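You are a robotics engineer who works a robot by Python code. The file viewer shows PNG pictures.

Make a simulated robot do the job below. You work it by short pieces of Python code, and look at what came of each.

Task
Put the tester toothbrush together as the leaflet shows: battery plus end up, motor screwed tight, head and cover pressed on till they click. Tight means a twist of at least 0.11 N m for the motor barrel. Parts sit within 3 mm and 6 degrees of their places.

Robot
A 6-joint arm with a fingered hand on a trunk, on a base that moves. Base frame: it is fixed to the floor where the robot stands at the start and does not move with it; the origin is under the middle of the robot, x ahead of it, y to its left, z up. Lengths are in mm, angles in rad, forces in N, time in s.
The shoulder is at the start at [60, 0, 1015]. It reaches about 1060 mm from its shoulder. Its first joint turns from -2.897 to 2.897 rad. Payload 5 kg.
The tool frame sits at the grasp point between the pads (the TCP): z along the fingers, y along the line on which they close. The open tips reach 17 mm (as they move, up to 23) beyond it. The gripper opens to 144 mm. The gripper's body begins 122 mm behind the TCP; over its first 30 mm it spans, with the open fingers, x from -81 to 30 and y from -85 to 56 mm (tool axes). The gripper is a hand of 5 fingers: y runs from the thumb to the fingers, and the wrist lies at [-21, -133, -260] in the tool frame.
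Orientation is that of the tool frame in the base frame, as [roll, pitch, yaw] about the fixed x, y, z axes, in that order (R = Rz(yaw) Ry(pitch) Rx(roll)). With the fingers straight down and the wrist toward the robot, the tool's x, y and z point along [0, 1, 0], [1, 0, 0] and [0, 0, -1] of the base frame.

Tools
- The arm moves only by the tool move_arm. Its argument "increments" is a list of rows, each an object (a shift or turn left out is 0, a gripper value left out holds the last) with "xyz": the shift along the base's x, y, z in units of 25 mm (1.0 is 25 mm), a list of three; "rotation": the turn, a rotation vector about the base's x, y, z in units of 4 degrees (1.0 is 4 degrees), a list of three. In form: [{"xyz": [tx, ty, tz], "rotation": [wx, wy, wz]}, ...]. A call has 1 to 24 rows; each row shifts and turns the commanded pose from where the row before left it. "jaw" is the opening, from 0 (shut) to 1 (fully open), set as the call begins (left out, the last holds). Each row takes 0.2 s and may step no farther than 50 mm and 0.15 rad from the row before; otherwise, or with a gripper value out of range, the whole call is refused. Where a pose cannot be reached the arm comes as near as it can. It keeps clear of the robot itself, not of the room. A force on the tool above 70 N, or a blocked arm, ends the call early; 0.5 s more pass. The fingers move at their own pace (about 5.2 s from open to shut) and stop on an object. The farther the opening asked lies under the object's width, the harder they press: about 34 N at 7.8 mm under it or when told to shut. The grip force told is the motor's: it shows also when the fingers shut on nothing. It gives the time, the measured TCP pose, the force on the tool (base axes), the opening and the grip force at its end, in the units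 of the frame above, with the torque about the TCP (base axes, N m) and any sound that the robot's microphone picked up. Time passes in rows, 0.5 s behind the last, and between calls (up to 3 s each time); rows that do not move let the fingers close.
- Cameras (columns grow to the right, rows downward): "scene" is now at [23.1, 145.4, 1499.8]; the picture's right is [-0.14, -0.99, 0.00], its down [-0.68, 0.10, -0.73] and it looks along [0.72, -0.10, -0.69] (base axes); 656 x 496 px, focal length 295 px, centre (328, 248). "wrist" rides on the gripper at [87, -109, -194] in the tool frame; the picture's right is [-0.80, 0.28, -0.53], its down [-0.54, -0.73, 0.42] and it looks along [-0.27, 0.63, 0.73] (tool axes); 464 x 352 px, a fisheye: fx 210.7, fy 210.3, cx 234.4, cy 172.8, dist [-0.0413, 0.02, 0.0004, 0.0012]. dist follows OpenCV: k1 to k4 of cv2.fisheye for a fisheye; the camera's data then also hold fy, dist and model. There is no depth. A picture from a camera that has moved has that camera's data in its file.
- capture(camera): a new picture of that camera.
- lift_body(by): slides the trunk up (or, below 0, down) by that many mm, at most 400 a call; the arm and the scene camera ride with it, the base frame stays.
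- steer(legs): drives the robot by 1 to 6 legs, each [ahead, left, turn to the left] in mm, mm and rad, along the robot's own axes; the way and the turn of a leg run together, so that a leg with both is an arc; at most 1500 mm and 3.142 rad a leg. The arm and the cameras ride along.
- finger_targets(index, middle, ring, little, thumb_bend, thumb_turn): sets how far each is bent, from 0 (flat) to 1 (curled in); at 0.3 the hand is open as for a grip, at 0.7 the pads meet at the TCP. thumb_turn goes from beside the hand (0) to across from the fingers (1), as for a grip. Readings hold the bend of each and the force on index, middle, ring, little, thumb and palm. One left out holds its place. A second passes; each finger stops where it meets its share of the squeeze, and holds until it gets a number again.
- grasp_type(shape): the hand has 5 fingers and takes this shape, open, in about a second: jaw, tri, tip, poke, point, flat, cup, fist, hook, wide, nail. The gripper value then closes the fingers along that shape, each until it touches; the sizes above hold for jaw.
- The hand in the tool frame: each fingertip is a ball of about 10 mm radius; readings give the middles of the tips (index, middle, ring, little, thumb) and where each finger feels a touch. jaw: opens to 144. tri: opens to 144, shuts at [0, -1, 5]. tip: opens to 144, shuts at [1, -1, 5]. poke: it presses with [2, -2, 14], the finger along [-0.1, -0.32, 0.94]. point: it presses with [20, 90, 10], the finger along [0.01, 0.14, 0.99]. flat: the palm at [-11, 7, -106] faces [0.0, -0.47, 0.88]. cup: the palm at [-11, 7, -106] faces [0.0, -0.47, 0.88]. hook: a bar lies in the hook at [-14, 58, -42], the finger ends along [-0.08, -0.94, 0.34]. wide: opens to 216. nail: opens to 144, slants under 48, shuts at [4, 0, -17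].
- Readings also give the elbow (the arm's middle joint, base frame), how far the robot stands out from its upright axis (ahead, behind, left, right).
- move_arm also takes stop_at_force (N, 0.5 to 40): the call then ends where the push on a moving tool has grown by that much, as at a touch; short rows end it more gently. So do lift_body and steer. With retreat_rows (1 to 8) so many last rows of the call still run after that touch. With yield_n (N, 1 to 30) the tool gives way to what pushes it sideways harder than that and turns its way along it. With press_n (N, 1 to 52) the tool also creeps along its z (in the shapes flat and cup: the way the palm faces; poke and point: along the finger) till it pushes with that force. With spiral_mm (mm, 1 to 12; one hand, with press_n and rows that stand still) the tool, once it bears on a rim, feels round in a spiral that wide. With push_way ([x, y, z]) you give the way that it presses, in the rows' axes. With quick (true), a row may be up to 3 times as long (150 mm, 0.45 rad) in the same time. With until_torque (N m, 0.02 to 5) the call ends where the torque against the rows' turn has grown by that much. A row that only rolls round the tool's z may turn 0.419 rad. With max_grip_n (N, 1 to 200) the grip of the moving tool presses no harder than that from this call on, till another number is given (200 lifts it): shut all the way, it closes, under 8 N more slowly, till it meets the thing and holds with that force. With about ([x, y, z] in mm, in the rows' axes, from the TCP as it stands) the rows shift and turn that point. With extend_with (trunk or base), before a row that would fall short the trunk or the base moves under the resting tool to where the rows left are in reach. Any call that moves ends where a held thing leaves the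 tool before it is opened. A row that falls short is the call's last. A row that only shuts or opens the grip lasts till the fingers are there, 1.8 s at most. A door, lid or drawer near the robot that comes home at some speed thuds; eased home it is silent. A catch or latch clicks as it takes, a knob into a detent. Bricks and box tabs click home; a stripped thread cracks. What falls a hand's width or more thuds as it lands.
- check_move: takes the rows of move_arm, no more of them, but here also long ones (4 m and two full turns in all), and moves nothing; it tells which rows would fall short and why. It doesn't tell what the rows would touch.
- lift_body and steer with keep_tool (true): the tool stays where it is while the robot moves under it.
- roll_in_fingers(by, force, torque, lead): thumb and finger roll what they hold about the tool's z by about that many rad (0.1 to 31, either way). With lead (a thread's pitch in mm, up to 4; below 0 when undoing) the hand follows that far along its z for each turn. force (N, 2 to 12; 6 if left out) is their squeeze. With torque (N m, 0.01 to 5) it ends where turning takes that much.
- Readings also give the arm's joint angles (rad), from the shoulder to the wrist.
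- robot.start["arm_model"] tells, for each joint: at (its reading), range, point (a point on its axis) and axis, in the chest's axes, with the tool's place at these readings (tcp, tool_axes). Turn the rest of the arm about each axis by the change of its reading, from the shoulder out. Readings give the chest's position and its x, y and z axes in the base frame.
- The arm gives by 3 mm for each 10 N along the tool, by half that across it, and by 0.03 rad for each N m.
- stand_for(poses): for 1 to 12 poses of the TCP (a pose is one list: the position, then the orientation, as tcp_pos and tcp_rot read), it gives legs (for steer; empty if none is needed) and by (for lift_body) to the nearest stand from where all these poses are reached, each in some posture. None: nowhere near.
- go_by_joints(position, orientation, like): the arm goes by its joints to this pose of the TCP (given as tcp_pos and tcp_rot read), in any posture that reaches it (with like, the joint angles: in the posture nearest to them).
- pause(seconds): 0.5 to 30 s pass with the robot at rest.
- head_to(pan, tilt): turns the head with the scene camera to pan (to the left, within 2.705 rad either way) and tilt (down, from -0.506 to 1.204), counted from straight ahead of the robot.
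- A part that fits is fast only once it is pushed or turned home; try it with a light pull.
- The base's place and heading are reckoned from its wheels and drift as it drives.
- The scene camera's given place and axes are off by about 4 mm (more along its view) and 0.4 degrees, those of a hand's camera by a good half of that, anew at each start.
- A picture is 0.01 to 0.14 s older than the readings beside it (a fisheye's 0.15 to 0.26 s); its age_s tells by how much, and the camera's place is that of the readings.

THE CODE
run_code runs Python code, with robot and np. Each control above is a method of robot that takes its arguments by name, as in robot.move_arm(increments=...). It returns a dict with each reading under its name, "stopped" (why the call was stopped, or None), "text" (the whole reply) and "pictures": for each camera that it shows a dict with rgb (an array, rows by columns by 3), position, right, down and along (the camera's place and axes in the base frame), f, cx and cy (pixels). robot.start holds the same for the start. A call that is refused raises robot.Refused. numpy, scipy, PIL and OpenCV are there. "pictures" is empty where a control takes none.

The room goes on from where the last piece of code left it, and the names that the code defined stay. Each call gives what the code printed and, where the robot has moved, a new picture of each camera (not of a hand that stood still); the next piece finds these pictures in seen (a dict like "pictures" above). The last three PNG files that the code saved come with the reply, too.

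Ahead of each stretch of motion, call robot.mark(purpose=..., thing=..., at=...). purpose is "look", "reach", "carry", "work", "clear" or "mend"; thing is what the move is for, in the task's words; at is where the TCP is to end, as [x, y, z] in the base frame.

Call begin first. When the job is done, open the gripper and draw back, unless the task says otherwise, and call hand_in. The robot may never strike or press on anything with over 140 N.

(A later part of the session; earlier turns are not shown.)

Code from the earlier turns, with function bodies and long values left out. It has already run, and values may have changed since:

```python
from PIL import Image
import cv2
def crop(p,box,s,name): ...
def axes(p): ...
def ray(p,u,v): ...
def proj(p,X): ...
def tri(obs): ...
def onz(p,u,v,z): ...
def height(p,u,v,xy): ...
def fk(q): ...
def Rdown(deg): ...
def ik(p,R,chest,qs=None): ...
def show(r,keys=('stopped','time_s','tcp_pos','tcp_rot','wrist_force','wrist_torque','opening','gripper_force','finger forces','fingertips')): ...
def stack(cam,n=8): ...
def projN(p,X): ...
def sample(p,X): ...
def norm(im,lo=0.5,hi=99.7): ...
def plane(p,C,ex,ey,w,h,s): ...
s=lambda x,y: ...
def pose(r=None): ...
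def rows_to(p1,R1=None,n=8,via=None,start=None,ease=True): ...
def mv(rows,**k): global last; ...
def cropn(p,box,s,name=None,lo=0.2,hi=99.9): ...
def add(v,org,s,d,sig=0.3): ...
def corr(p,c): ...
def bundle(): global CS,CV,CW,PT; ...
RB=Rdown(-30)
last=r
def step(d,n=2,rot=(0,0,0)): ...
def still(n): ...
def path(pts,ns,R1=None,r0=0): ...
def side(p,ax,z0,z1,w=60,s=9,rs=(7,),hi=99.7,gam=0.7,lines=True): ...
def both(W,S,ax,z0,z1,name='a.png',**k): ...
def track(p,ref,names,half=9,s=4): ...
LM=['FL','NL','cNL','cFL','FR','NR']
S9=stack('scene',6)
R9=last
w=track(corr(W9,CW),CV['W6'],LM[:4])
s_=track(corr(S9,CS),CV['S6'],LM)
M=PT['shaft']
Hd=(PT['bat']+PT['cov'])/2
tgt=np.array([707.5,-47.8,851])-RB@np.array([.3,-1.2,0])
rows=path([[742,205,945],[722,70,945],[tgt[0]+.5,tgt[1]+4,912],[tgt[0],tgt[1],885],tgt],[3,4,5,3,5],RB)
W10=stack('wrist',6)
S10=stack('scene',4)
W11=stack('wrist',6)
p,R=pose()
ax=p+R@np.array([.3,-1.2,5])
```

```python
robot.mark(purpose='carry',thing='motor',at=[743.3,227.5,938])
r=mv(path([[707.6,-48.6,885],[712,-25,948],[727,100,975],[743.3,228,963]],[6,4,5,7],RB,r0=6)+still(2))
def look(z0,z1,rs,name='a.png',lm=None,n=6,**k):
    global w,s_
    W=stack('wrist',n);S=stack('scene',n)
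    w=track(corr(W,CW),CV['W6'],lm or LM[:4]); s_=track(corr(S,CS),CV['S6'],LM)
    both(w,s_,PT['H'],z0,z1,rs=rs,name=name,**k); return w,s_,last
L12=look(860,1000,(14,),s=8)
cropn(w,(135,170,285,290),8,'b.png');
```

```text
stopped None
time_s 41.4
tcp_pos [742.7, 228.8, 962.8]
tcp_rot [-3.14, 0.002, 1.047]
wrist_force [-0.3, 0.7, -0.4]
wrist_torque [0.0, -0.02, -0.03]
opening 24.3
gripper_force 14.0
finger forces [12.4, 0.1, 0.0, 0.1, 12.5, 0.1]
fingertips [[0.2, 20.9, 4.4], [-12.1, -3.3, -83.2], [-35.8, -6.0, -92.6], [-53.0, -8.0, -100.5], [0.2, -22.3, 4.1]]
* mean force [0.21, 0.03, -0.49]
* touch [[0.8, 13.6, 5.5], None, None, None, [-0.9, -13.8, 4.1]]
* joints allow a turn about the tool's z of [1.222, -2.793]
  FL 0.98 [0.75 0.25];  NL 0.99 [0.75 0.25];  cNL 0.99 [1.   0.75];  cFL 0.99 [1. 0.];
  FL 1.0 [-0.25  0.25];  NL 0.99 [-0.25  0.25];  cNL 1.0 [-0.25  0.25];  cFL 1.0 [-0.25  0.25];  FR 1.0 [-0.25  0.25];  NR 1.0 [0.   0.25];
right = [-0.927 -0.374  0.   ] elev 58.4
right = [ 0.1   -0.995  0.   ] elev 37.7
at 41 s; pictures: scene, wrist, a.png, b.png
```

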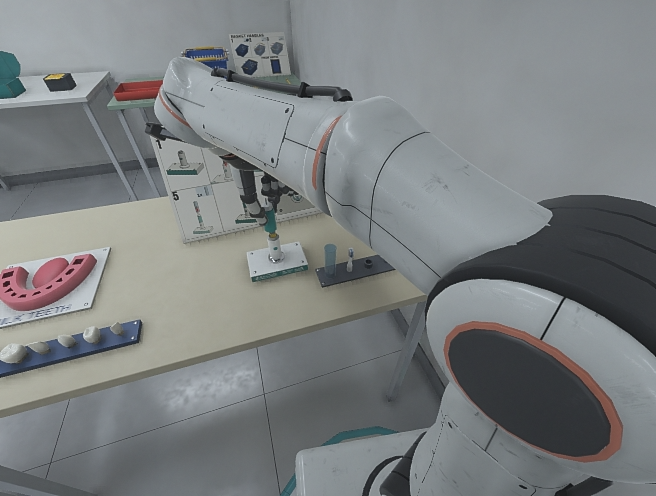

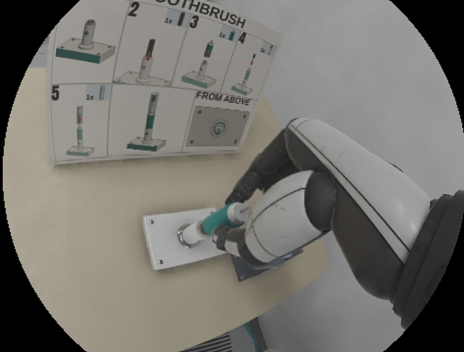

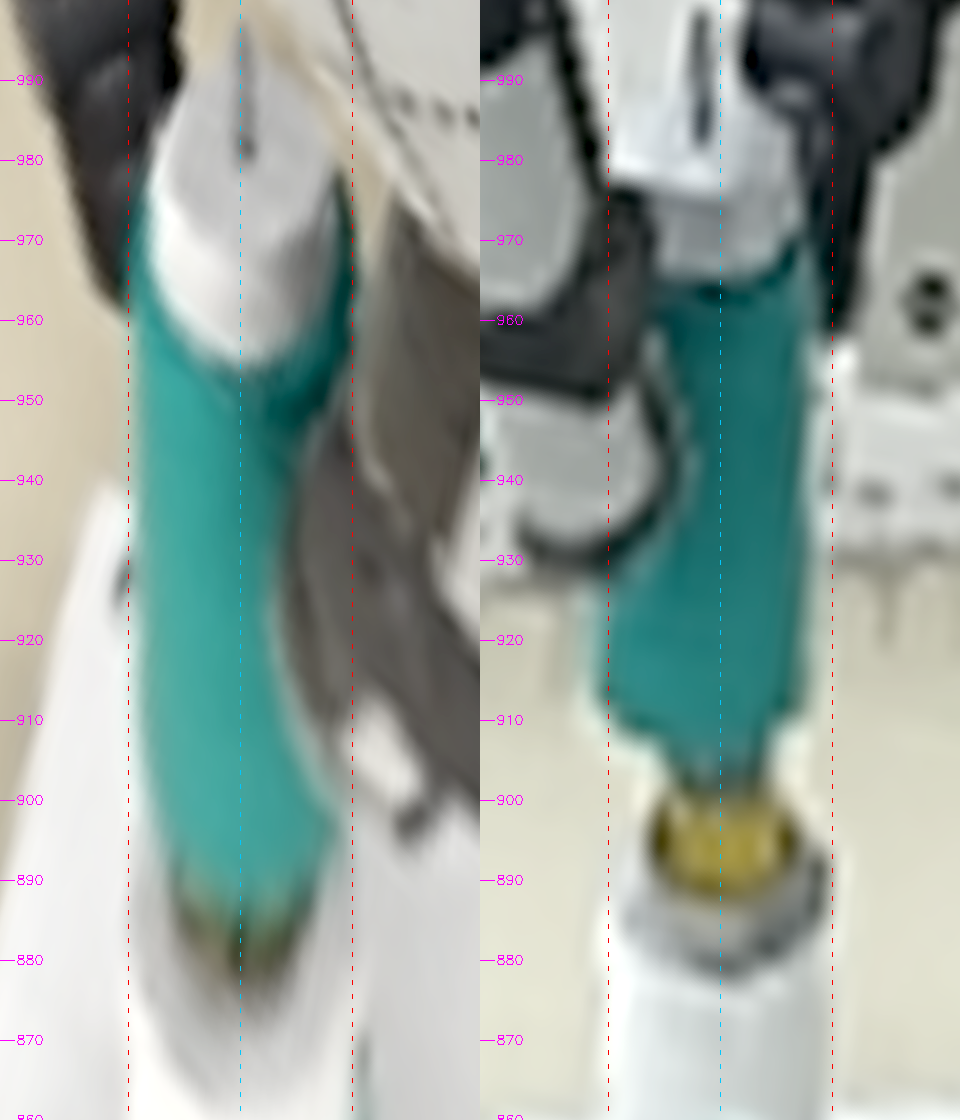

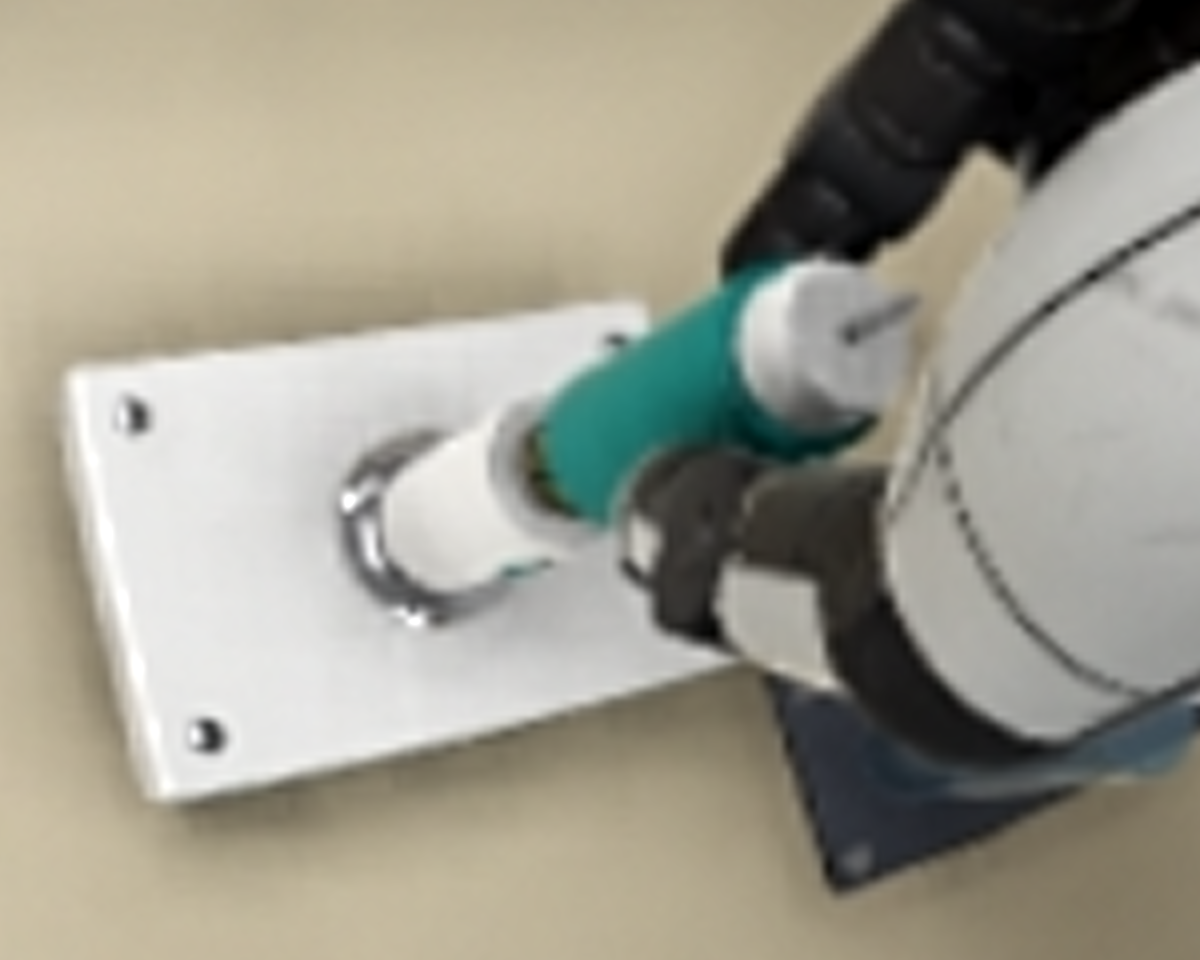

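```python
robot.mark(purpose='carry',thing='motor',at=[744,226.5,937])
r=mv(step([1.3,-2.3,-7],3)+step([0,0,-9],3)+step([0,0,-15],10),stop_at_force=3)
L13=look(850,980,(14,),s=8)
```

```text
stopped stopped in row 13: the force on the tool changed by as much as was asked; the commanded pose now lies on the row's line, as far along as the tool got
time_s 44.6
tcp_pos [745.0, 225.8, 939.5]
tcp_rot [-3.139, 0.002, 1.047]
wrist_force [-1.9, 1.4, 0.8]
wrist_torque [0.01, -0.02, 0.02]
opening 24.4
gripper_force 13.4
finger forces [11.8, 0.0, 0.0, 0.0, 13.6, 0.0]
fingertips [[0.9, 20.5, 5.1], [-12.1, -3.3, -83.2], [-35.8, -6.0, -92.6], [-53.0, -8.0, -100.5], [-0.6, -22.9, 4.2]]
* touch [[1.0, 14.1, 5.0], None, None, None, [-0.1, -14.7, 4.6]]
* joints allow a turn about the tool's z of [1.222, -2.793]
* stopped in row 13 the force on the tool changed by as much as was asked; the commanded pose now lies on the row's line, as far along as the tool got
  FL 0.99 [1.   0.75];  NL 0.99 [1.25 1.  ];  cNL 0.99 [1.   1.25];  cFL 0.99 [1.   0.75];
  FL 1.0 [0.   0.25];  NL 0.99 [0.   0.25];  cNL 1.0 [0.   0.25];  cFL 1.0 [0. 0.];  FR 1.0 [0.   0.25];  NR 0.98 [0.   0.25];
right = [-0.927 -0.376  0.   ] elev 58.1
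right = [ 0.1   -0.995  0.   ] elev 38.7
at 45 s; pictures: scene, wrist, a.png
```

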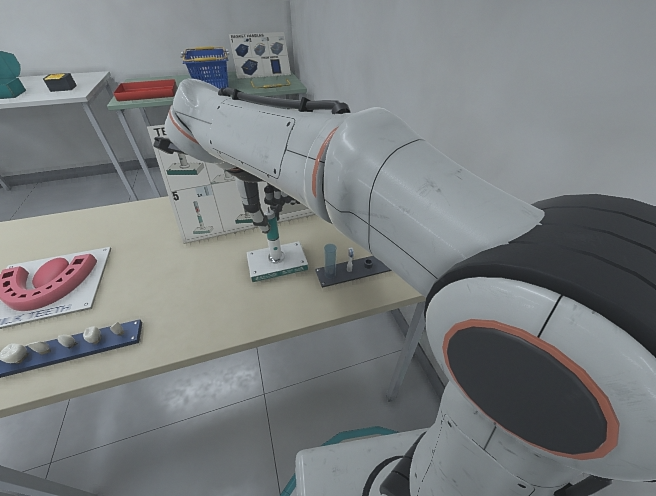

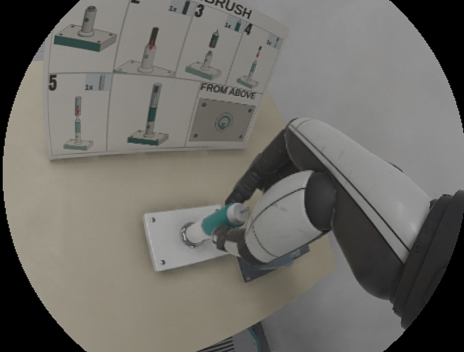

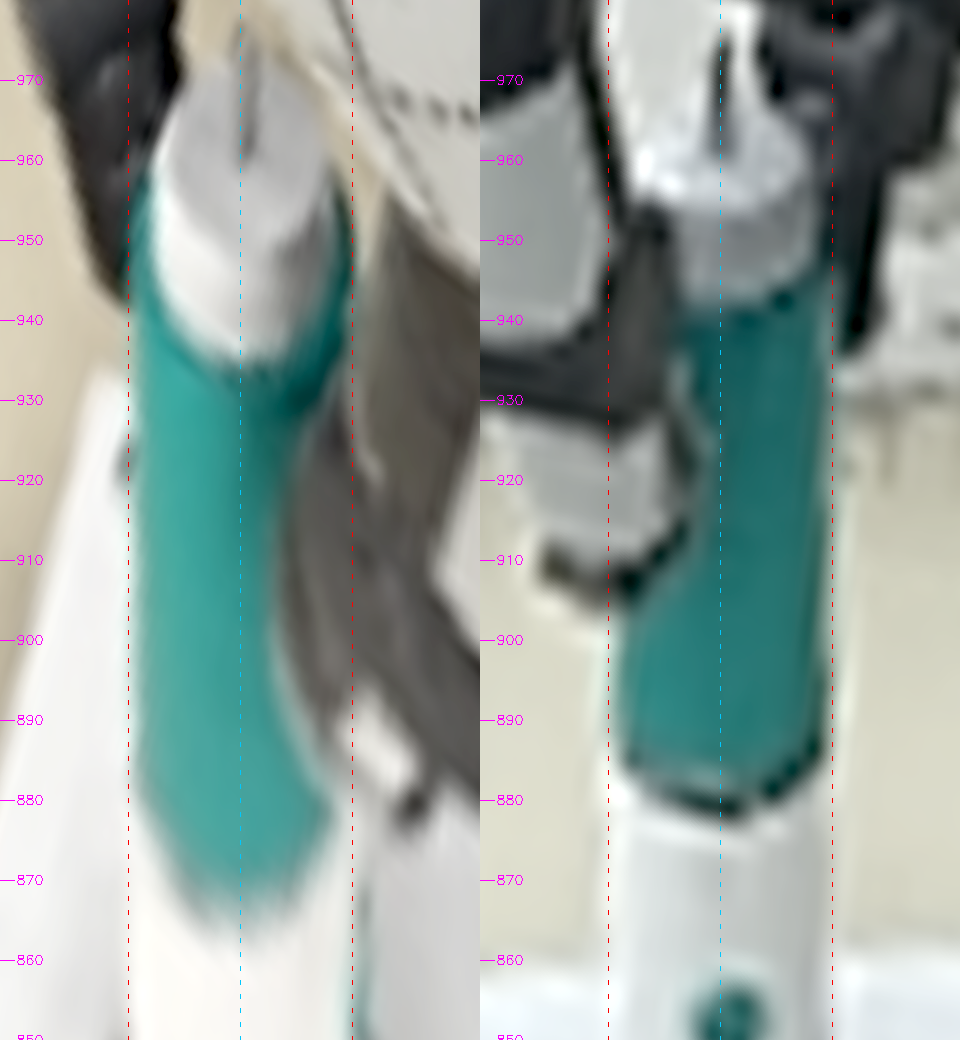

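```python
robot.mark(purpose='work',thing='motor',at=[744.5,226.2,936])
r=mv(step([-0.5,0.4,0],2)+still(4),press_n=3)
print(r['text'])
L14=look(850,980,(14,),s=8)
```

```text
stopped None
time_s 45.9
tcp_pos [744.8, 225.9, 939.3]
tcp_rot [-3.14, -0.001, 1.05]
wrist_force [-0.4, 0.1, 2.8]
wrist_torque [-0.01, 0.0, -0.05]
opening 24.0
gripper_force 13.6
finger forces [12.7, 0.0, 0.0, 0.0, 13.0, 0.0]
fingertips [[0.9, 20.5, 5.1], [-12.1, -3.3, -83.2], [-35.8, -6.0, -92.6], [-53.0, -8.0, -100.5], [0.2, -21.9, 3.8]]
* mean force [-0.17, 0.55, 2.85]
* touch [[0.5, 13.7, 4.8], None, None, None, [-0.3, -14.2, 4.6]]
* joints allow a turn about the tool's z of [1.222, -2.793]
time_s: 45.9
tcp_pos: [744.8, 225.9, 939.3]
tcp_rot: [-3.14, -0.001, 1.05]
wrist_force: [-0.4, 0.1, 2.8]
mean force: [-0.17, 0.55, 2.85]
wrist_torque: [-0.01, 0.0, -0.05]
opening: 24.0
gripper_force: 13.6
shape: tip
bend: [0.64, 1.0, 1.0, 1.0, 0.64, 1.0]
finger forces: [12.7, 0.0, 0.0, 0.0, 13.0, 0.0]
fingertips: [[0.9, 20.5, 5.1], [-12.1, -3.3, -83.2], [-35.8, -6.0, -92.6], [-53.0, -8.0, -100.5], [0.2, -21.9, 3.8]]
touch: [[0.5, 13.7, 4.8], -, -, -, [-0.3, -14.2, 4.6]]
joint angles: [-0.569, -0.002, 0.0, 1.716, -1.009, 1.384, 0.869]
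elbow: [270.1, 50.0, 1219.9]
joints allow a turn about the tool's z of: [1.222, -2.793]
trunk travel left (down, up): [-275.0, 315.0]
robot x, y, heading: [177.2, 28.0, -0.001]
stands out: [626.0, 319.0, 353.0, 319.0]
chest position: [180.4, 31.6, 864.7]
chest axes: [[1.0, -0.0001, -0.0005], [0.0001, 1.0, -0.0009], [0.0005, 0.0009, 1.0]]
head pan, tilt: [-0.14, 0.757]
  FL 0.99 [2.5 1. ];  NL 0.99 [2.75 1.25];  cNL 0.99 [2.5 1.5];  cFL 0.99 [2.5  1.25];
  FL 1.0 [0.   0.25];  NL 1.0 [-0.25  0.25];  cNL 1.0 [-0.25  0.25];  cFL 1.0 [-0.25  0.25];  FR 1.0 [-0.25  0.25];  NR 0.99 [0.   0.25];
right = [-0.926 -0.378  0.   ] elev 57.9
right = [ 0.1   -0.995  0.   ] elev 38.7
at 46 s; pictures: scene, wrist, a.png
```

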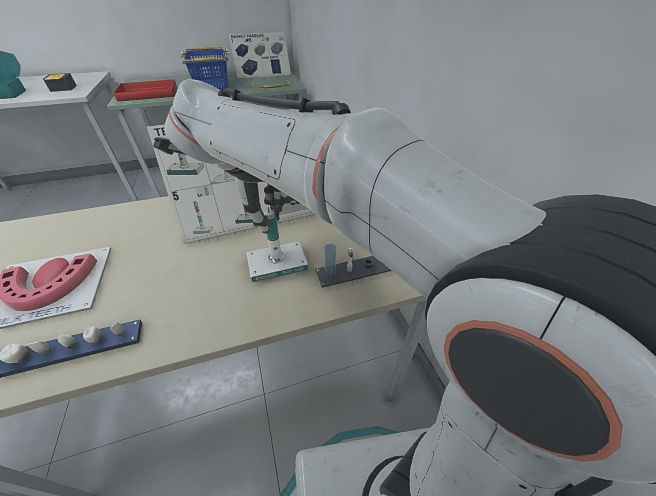

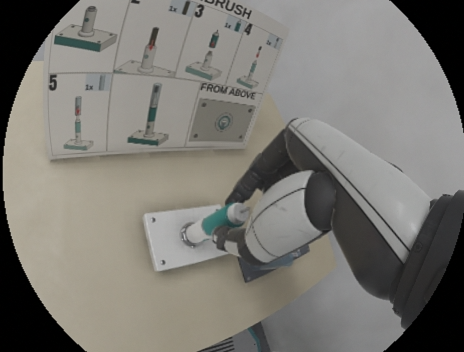

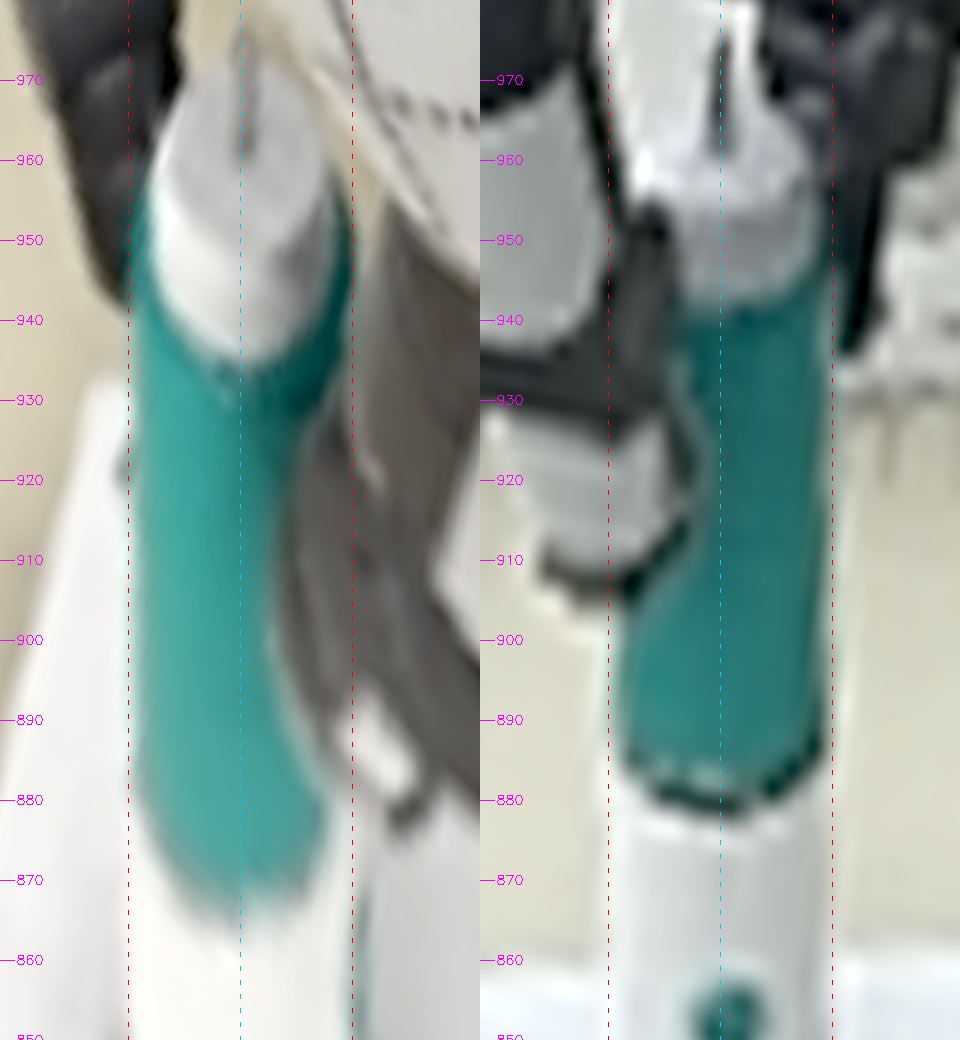

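```python
robot.mark(purpose='work',thing='motor',at=[744.8,225.9,936.5])
last=r=robot.roll_in_fingers(by=12,force=10,torque=0.16,lead=2)
print(r['text'])
L15=look(850,980,(14,),s=8)
```

```text
time_s: 80.0
tcp_pos: [744.8, 225.0, 933.4]
tcp_rot: [-3.139, 0.003, 1.042]
wrist_force: [-0.2, -0.2, -0.4]
wrist_torque: [-0.01, -0.01, -0.01]
opening: 30.3
gripper_force: 0.0
shape: tip
bend: [0.63, 0.95, 0.97, 0.99, 0.64, 1.0]
finger forces: [0.1, 0.0, 0.0, 0.0, 0.1, 0.0]
fingertips: [[8.9, 24.6, 5.2], [-11.7, -4.9, -71.8], [-34.9, -8.3, -84.2], [-51.5, -8.0, -93.2], [-9.4, -23.5, 4.4]]
joint angles: [-0.569, 0.002, 0.0, 1.723, -1.011, 1.381, 0.883]
elbow: [271.1, 52.5, 1219.9]
trunk travel left (down, up): [-275.0, 315.0]
robot x, y, heading: [177.1, 28.0, -0.001]
stands out: [632.0, 319.0, 353.0, 319.0]
chest position: [180.5, 31.7, 864.7]
chest axes: [[1.0, -0.0001, -0.0006], [0.0001, 1.0, -0.0009], [0.0006, 0.0009, 1.0]]
head pan, tilt: [-0.14, 0.757]
fingers rolled: 12.008
strokes: 17
  FL 0.98 [1.5  0.75];  NL 0.99 [1.5 0.5];  cNL 0.99 [1.5  0.75];  cFL 0.99 [1.5  0.75];
  FL 1.0 [-0.25  0.25];  NL 0.99 [0.   0.25];  cNL 1.0 [0.   0.25];  cFL 1.0 [-0.25  0.25];  FR 0.99 [-0.25  0.25];  NR 0.99 [0.   0.25];
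right = [-0.929 -0.369  0.   ] elev 57.4
right = [ 0.1   -0.995  0.   ] elev 38.7
at 80 s; pictures: scene, wrist, a.png
```

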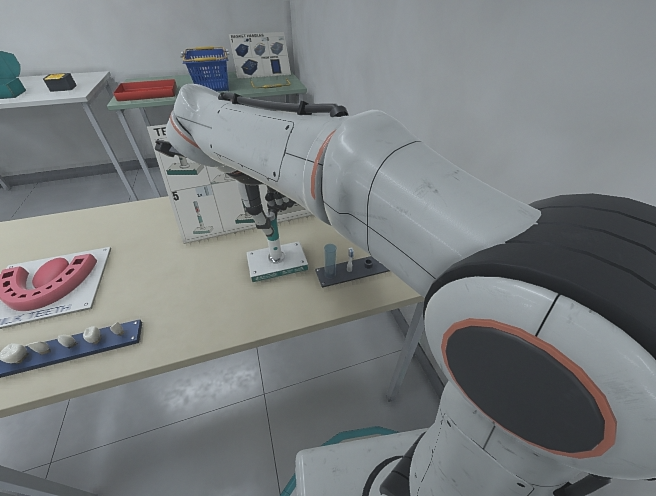

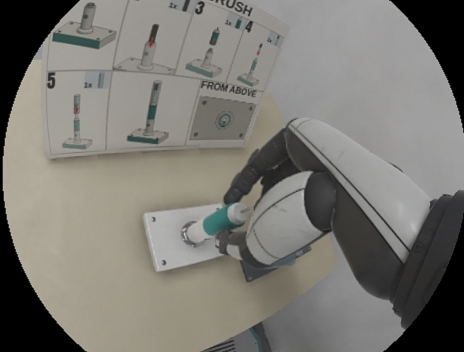

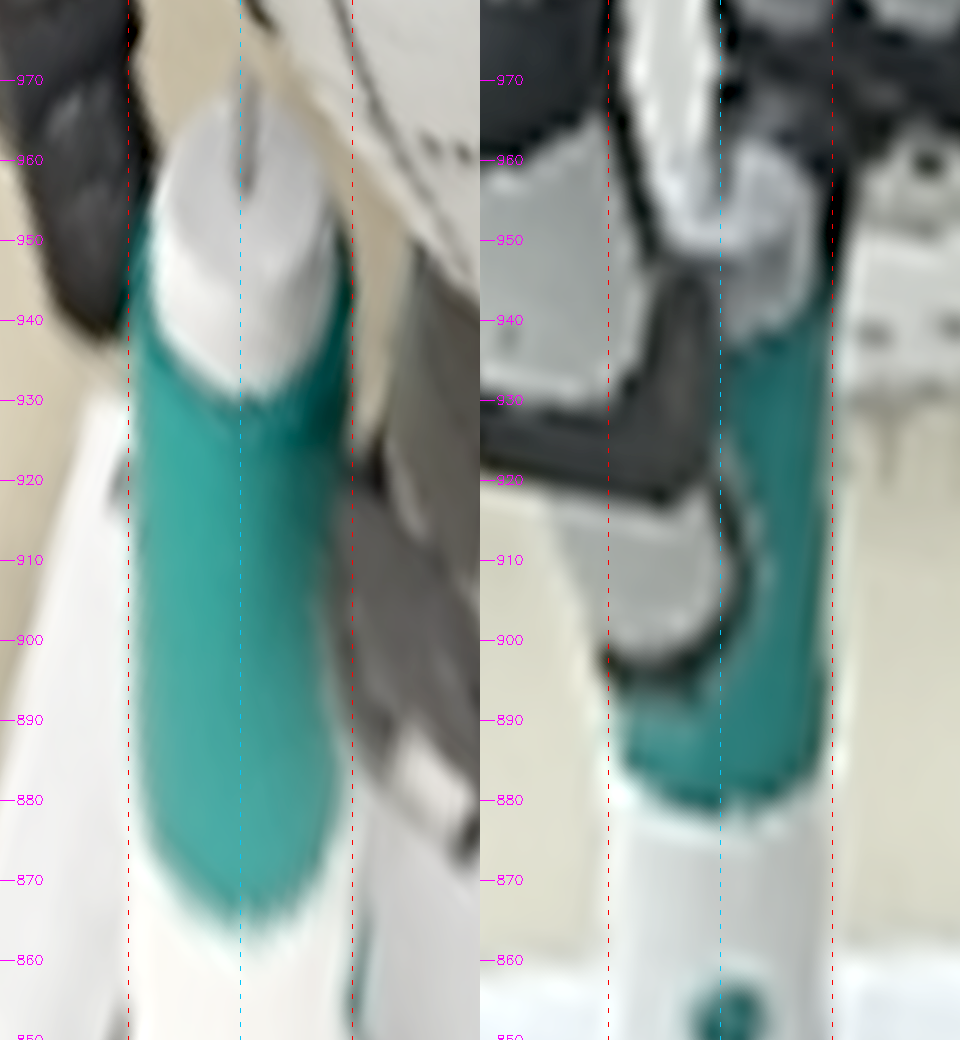

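```python
robot.mark(purpose='work',thing='motor',at=[744.8,225.5,932.5])
last=r=robot.roll_in_fingers(by=5,force=12,torque=0.16,lead=2)
print(r['text'])
L16=look(850,980,(14,),s=8)
```

```text
time_s: 85.3
tcp_pos: [744.6, 225.2, 933.2]
tcp_rot: [-3.139, 0.003, 1.042]
wrist_force: [-0.2, -1.4, -0.4]
mean force: [-0.92, 0.07, 0.06]
wrist_torque: [0.0, 0.03, 0.01]
opening: 34.4
gripper_force: 0.2
shape: tip
bend: [0.61, 0.95, 0.97, 0.99, 0.6, 1.0]
finger forces: [0.1, 0.0, 0.1, 0.1, 0.0, 0.1]
fingertips: [[1.5, 25.5, 5.8], [-12.5, -4.1, -72.5], [-35.1, -9.3, -83.0], [-52.5, -9.6, -92.8], [-1.1, -28.3, 3.8]]
joint angles: [-0.569, 0.002, 0.0, 1.724, -1.011, 1.379, 0.883]
elbow: [271.1, 52.5, 1219.9]
trunk travel left (down, up): [-275.0, 315.0]
robot x, y, heading: [177.1, 28.1, -0.001]
stands out: [629.0, 319.0, 353.0, 319.0]
chest position: [180.5, 31.7, 864.7]
chest axes: [[1.0, 0.0, -0.0006], [0.0, 1.0, -0.0009], [0.0006, 0.0009, 1.0]]
head pan, tilt: [-0.14, 0.757]
fingers rolled: 0.524
strokes: 1
stopped: the twist at the wrist rose to the torque asked for
  FL 0.97 [1.25 0.5 ];  NL 0.99 [1.5 0.5];  cNL 0.99 [1.5 0.5];  cFL 0.99 [1.5 0.5];
  FL 0.99 [-0.25  0.25];  NL 0.99 [-0.25  0.25];  cNL 0.99 [0.   0.25];  cFL 1.0 [0.   0.25];  FR 0.99 [-0.25  0.25];  NR 0.98 [0.25 0.5 ];
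right = [-0.929 -0.37   0.   ] elev 57.3
right = [ 0.099 -0.995  0.   ] elev 38.7
at 85 s; pictures: scene, wrist, a.png
```

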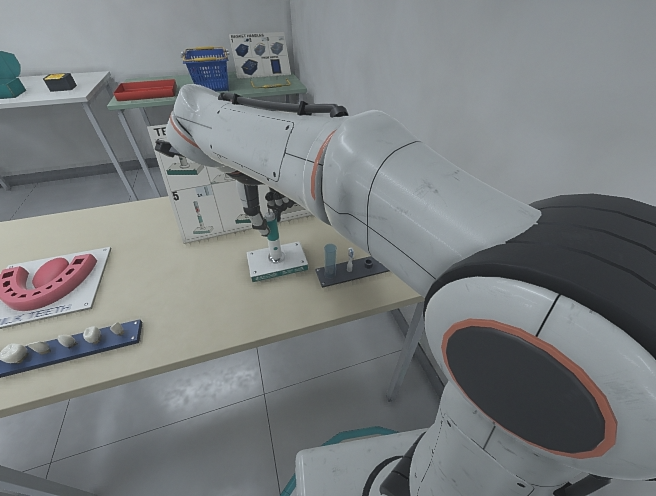

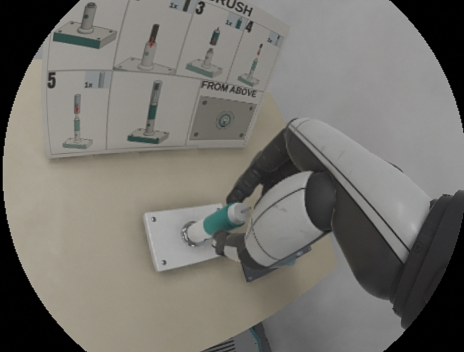

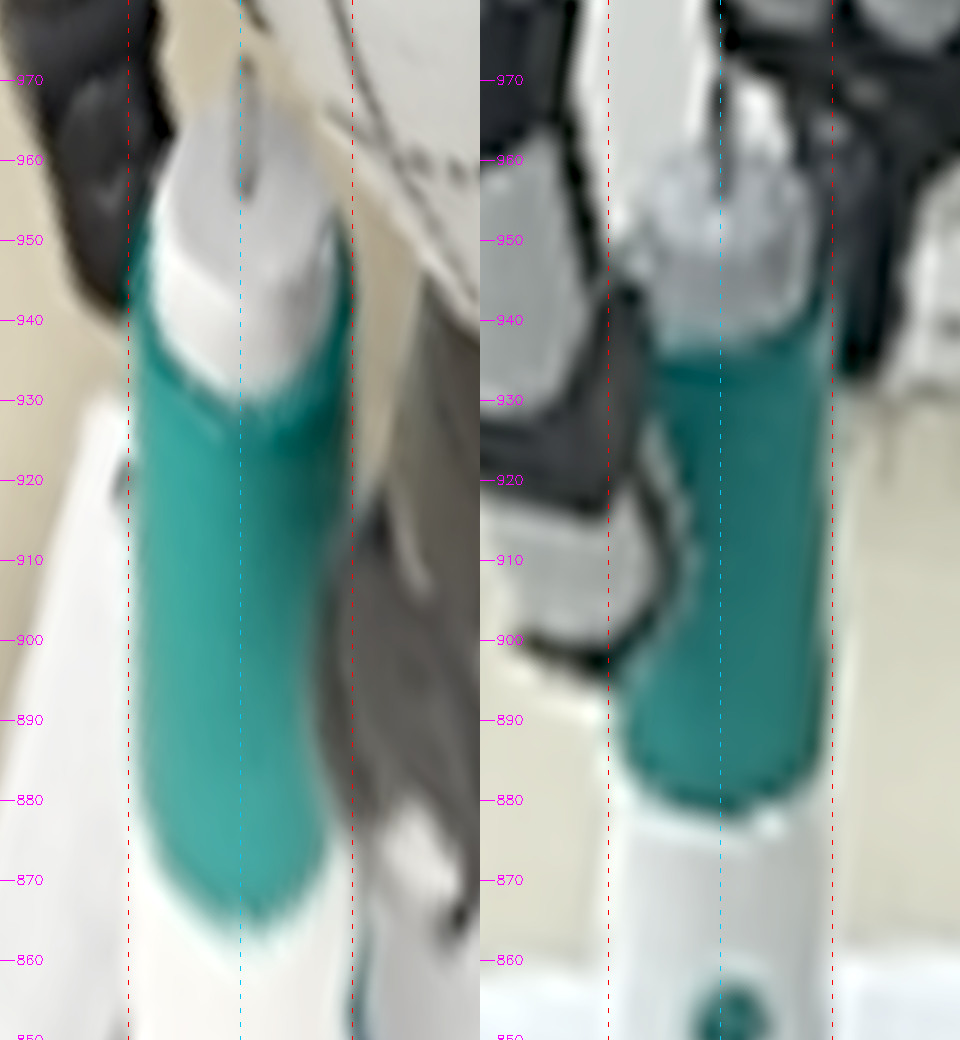

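```python
robot.mark(purpose='work',thing='motor',at=[744.6,225.6,933])
r=mv(step([0,0.5,0],2)+still(2),jaw=0,max_grip_n=20)
r=mv(step([0,0,0],16,rot=(0,0,-16)),until_torque=0.15)
T=[r['wrist_torque']]
for i in range(4):
    last=robot.pause(seconds=0.5); T.append(last['wrist_torque'])
print(np.array(T),np.mean(T,0)); show(last)
```

```text
stopped None
time_s 87.2
tcp_pos [744.6, 225.3, 932.9]
tcp_rot [-3.139, 0.003, 1.042]
wrist_force [1.8, -1.5, 0.2]
wrist_torque [0.0, -0.04, -0.01]
opening 24.7
gripper_force 20.2
finger forces [18.3, 0.0, 0.1, 0.0, 16.5, 0.0]
fingertips [[1.0, 20.3, 5.5], [-12.9, -5.4, -81.7], [-35.6, -9.1, -90.5], [-51.5, -9.0, -98.4], [0.1, -22.3, 3.4]]
* mean force [0.79, -1.76, 0.04]
* touch [[1.3, 13.9, 5.1], None, None, None, [0.1, -13.9, 2.6]]
* joints allow a turn about the tool's z of [1.222, -2.793]
stopped stopped in row 9: the torque grew by the amount asked; the commanded pose is now the measured one
time_s 90.0
tcp_pos [745.4, 225.9, 933.4]
tcp_rot [3.139, 0.005, 0.919]
wrist_force [2.4, -0.5, -0.5]
wrist_torque [-0.01, -0.03, 0.16]
opening 24.4
gripper_force 19.9
finger forces [19.0, 0.0, 0.0, 0.0, 17.1, 0.0]
fingertips [[1.0, 20.3, 5.5], [-11.8, -2.1, -84.3], [-34.6, -6.3, -92.8], [-52.5, -8.4, -100.5], [-2.5, -21.3, 2.3]]
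* touch [[0.2, 14.5, 4.9], None, None, None, [-2.0, -13.9, 3.3]]
* joints allow a turn about the tool's z of [1.222, -2.967]
* stopped in row 9 the torque grew by the amount asked; the commanded pose is now the measured one
[[-0.01 -0.03  0.16]
 [-0.02 -0.01  0.2 ]
 [ 0.   -0.05  0.18]
 [ 0.   -0.01  0.2 ]
 [ 0.01 -0.04  0.21]] [-0.004 -0.028  0.19 ]
stopped None
time_s 92.0
tcp_pos [745.4, 225.9, 933.4]
tcp_rot [3.14, 0.004, 0.919]
wrist_force [1.5, -0.4, 0.0]
wrist_torque [0.01, -0.04, 0.21]
opening 24.1
gripper_force 20.0
finger forces [19.2, 0.0, 0.0, 0.1, 17.4, 0.1]
fingertips [[1.0, 20.3, 5.5], [-11.8, -2.1, -84.3], [-34.6, -6.3, -92.8], [-52.5, -8.4, -100.5], [-2.5, -21.3, 2.3]]
* mean force [2.26, 0.16, -0.14]
* touch [[0.1, 13.6, 4.7], None, None, None, [-0.9, -13.9, 3.0]]
at 92 s; pictures: scene, wrist
```

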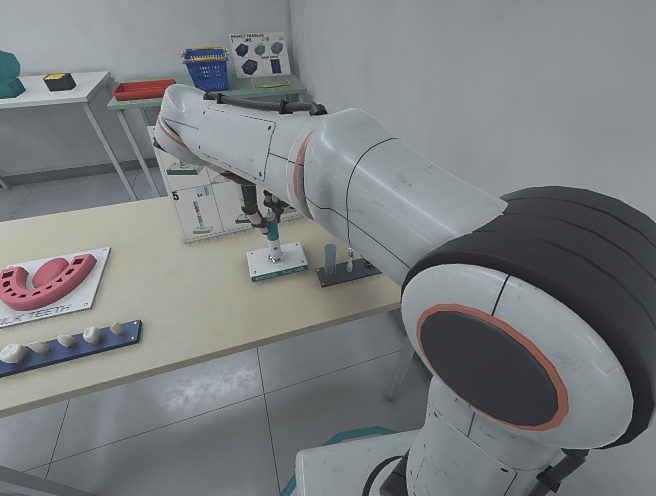

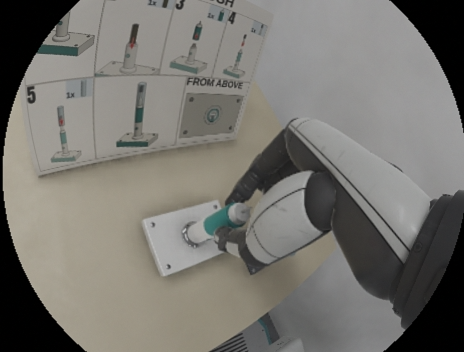

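```python
ims=[]
for S,Rr in ((L14[1],L14[2]),(L16[1],L16[2]),(corr(S9,CS),R9)):
    z=Rr['tcp_pos'][2]+4.5; im=side(S,PT['H'],z-20,z+100,w=70,s=6,rs=(7,))
    cv2.line(im,(150,(100-52)*6),(270,(100-52)*6),(0,255,0),1); ims.append(im)
Image.fromarray(np.hstack([i[:719] for i in ims])).save('a.png')
a=np.radians(9.55); EF=np.array([np.cos(a),np.sin(a),0]); ER=np.array([np.sin(a),-np.cos(a),0])
w10=track(corr(W10,CW),CV['W3'],['sNL','tNL','NR','FR'])
ims=[]
for c in (CV['W2'],CV['W3'],w10):
    im=norm(plane(c,[Hd[0],Hd[1],878],ER,EF,40,50,11)).copy()
    for x in range(0,440,55): cv2.line(im,(x,0),(x,550),(255,0,0),1)
    for y in range(0,550,55): cv2.line(im,(0,y),(440,y),(255,0,0),1)
    ims.append(im)
Image.fromarray(np.hstack(ims)).save('b.png')
cropn(W10,(120,210,165,255),20,'c.png');
```

```text
right = [ 0.1   -0.995  0.   ] elev 33.9
right = [ 0.099 -0.995  0.   ] elev 34.4
right = [ 0.099 -0.995  0.   ] elev 35.4
  sNL 0.98 [-0.25  1.25];  tNL 0.99 [-0.25  1.75];  NR 0.97 [0.   1.25];  FR 0.97 [0.25 1.  ];
at 92 s; pictures: a.png, b.png, c.png
```

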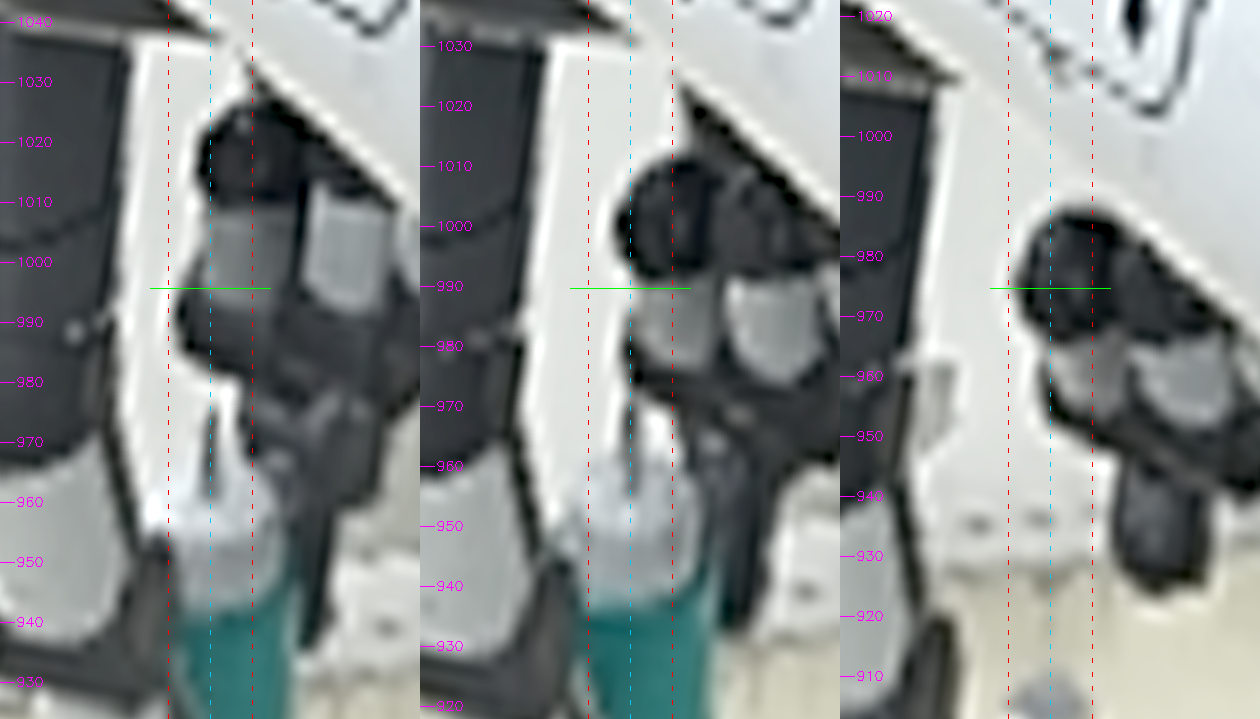

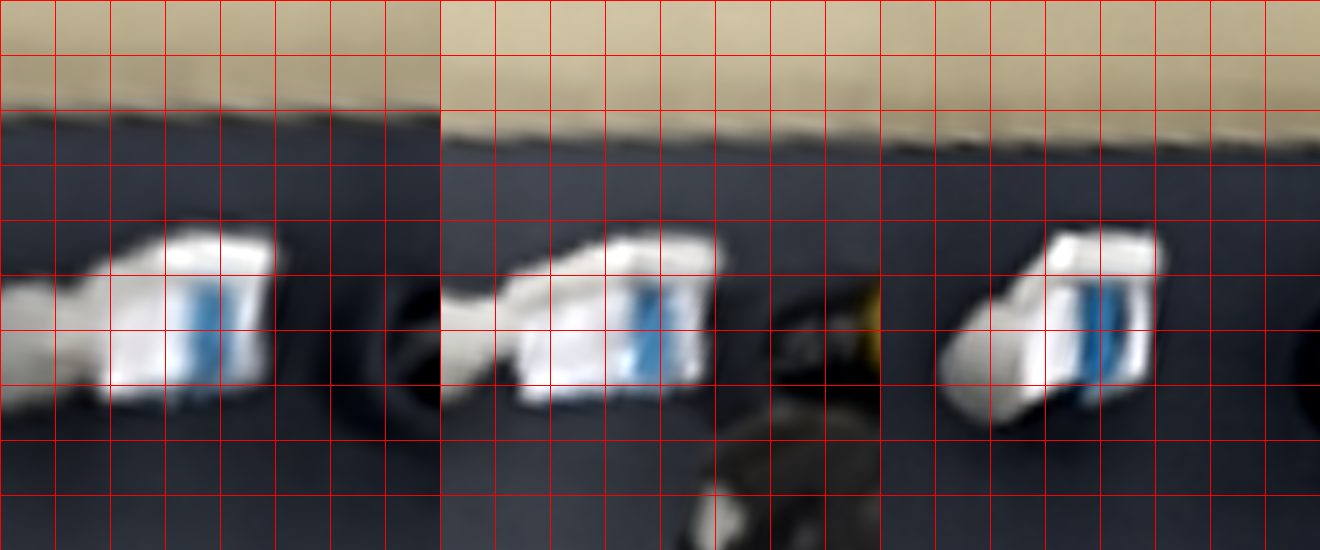

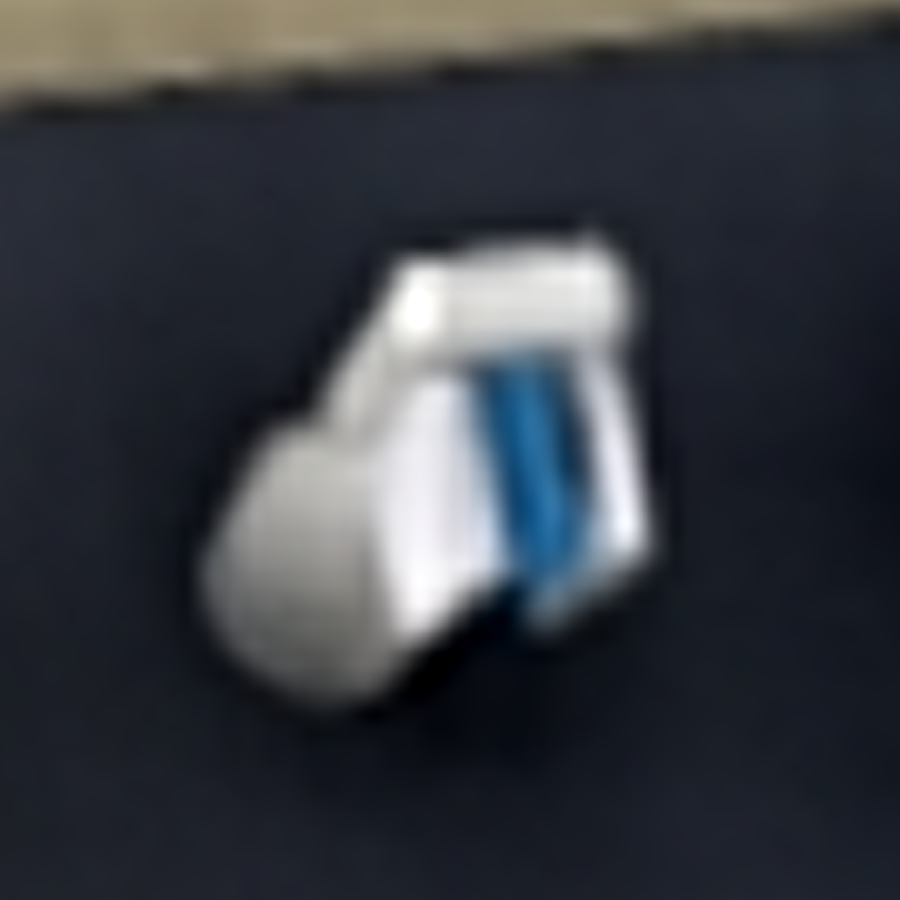

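```python
RH=Rdown(9.55)
robot.mark(purpose='clear',thing='motor',at=[742,222,975])
r=mv(still(1),jaw=36/144)
tgt=np.array([686.65,51.2,867.5])-RH@np.array([.3,-1.5,0])
robot.mark(purpose='reach',thing='head',at=tgt.tolist())
rows=path([[743.5,223,965],[728,190,992],[697,85,950],[tgt[0],tgt[1],905]],[4,3,5,5],RH,r0=4)
print(robot.check_move(increments=rows)['text'])
r=mv(rows+still(1))
W17=stack('wrist',6);S17=stack('scene',6);R17=last
p,R=pose(); ax=p+R@np.array([.3,-1.5+3.6,5])
both(corr(W17,CW),corr(S17,CS),ax,780,910,rs=(7,),s=8)
s17=track(corr(S17,CS),CV['S6'],LM)
both(track(corr(W17,CW),CV['W2'],['FR','NR','cFR','cNR']),s17,PT['H'],850,990,rs=(14,),s=7,name='b.png')
```

```text
stopped None
time_s 93.5
tcp_pos [744.9, 225.9, 933.6]
tcp_rot [-3.141, 0.004, 0.914]
wrist_force [-0.2, -0.5, 0.4]
wrist_torque [-0.01, 0.0, 0.03]
opening 34.9
gripper_force 0.0
finger forces [0.1, 0.0, 0.0, 0.0, 0.1, 0.0]
fingertips [[0.7, 28.6, 5.9], [-11.9, -4.2, -73.8], [-34.7, -10.4, -83.0], [-51.9, -11.0, -91.8], [-0.2, -29.4, 4.2]]
* mean force [0.62, -0.07, 0.04]
* joints allow a turn about the tool's z of [1.222, -2.967]
every row is in reach
fingertips at the last pose, as now bent (base frame): [[716.0, 56.0, 899.0], [685.0, 39.0, 979.0], [684.0, 15.0, 988.0], [686.0, -2.0, 997.0], [660.0, 46.0, 901.0]]
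stopped None
time_s 97.9
tcp_pos [687.8, 50.7, 904.1]
tcp_rot [3.138, -0.003, 1.736]
wrist_force [-0.4, -0.3, -0.3]
wrist_torque [0.01, 0.03, 0.01]
opening 37.2
gripper_force 0.0
finger forces [0.0, 0.1, 0.0, 0.0, 0.0, 0.0]
fingertips [[1.2, 28.4, 5.8], [-12.8, -5.1, -66.9], [-35.3, -10.6, -78.6], [-52.0, -11.0, -87.9], [-0.4, -28.7, 4.3]]
* joints allow a turn about the tool's z of [2.967, -1.745]
right = [-0.454 -0.891  0.   ] elev 60.7
right = [-0.249 -0.968  0.   ] elev 45.0
  FL 0.99 [-0.25  0.  ];  NL 0.98 [-0.25  0.  ];  cNL 0.99 [-0.25  0.  ];  cFL 0.99 [-0.25  0.  ];  FR 0.98 [0.   0.25];  NR 0.97 [-0.25  0.5 ];
  FR 0.94 [-2.  -2.5];  NR 0.93 [-1.75 -2.5 ];  cFR 0.96 [-0.75 -1.75];  cNR 0.95 [-1.5  -2.25];
right = [ 0.536 -0.844  0.   ] elev 40.6
right = [ 0.101 -0.995  0.   ] elev 38.3
at 98 s; pictures: scene, wrist, a.png, b.png
```

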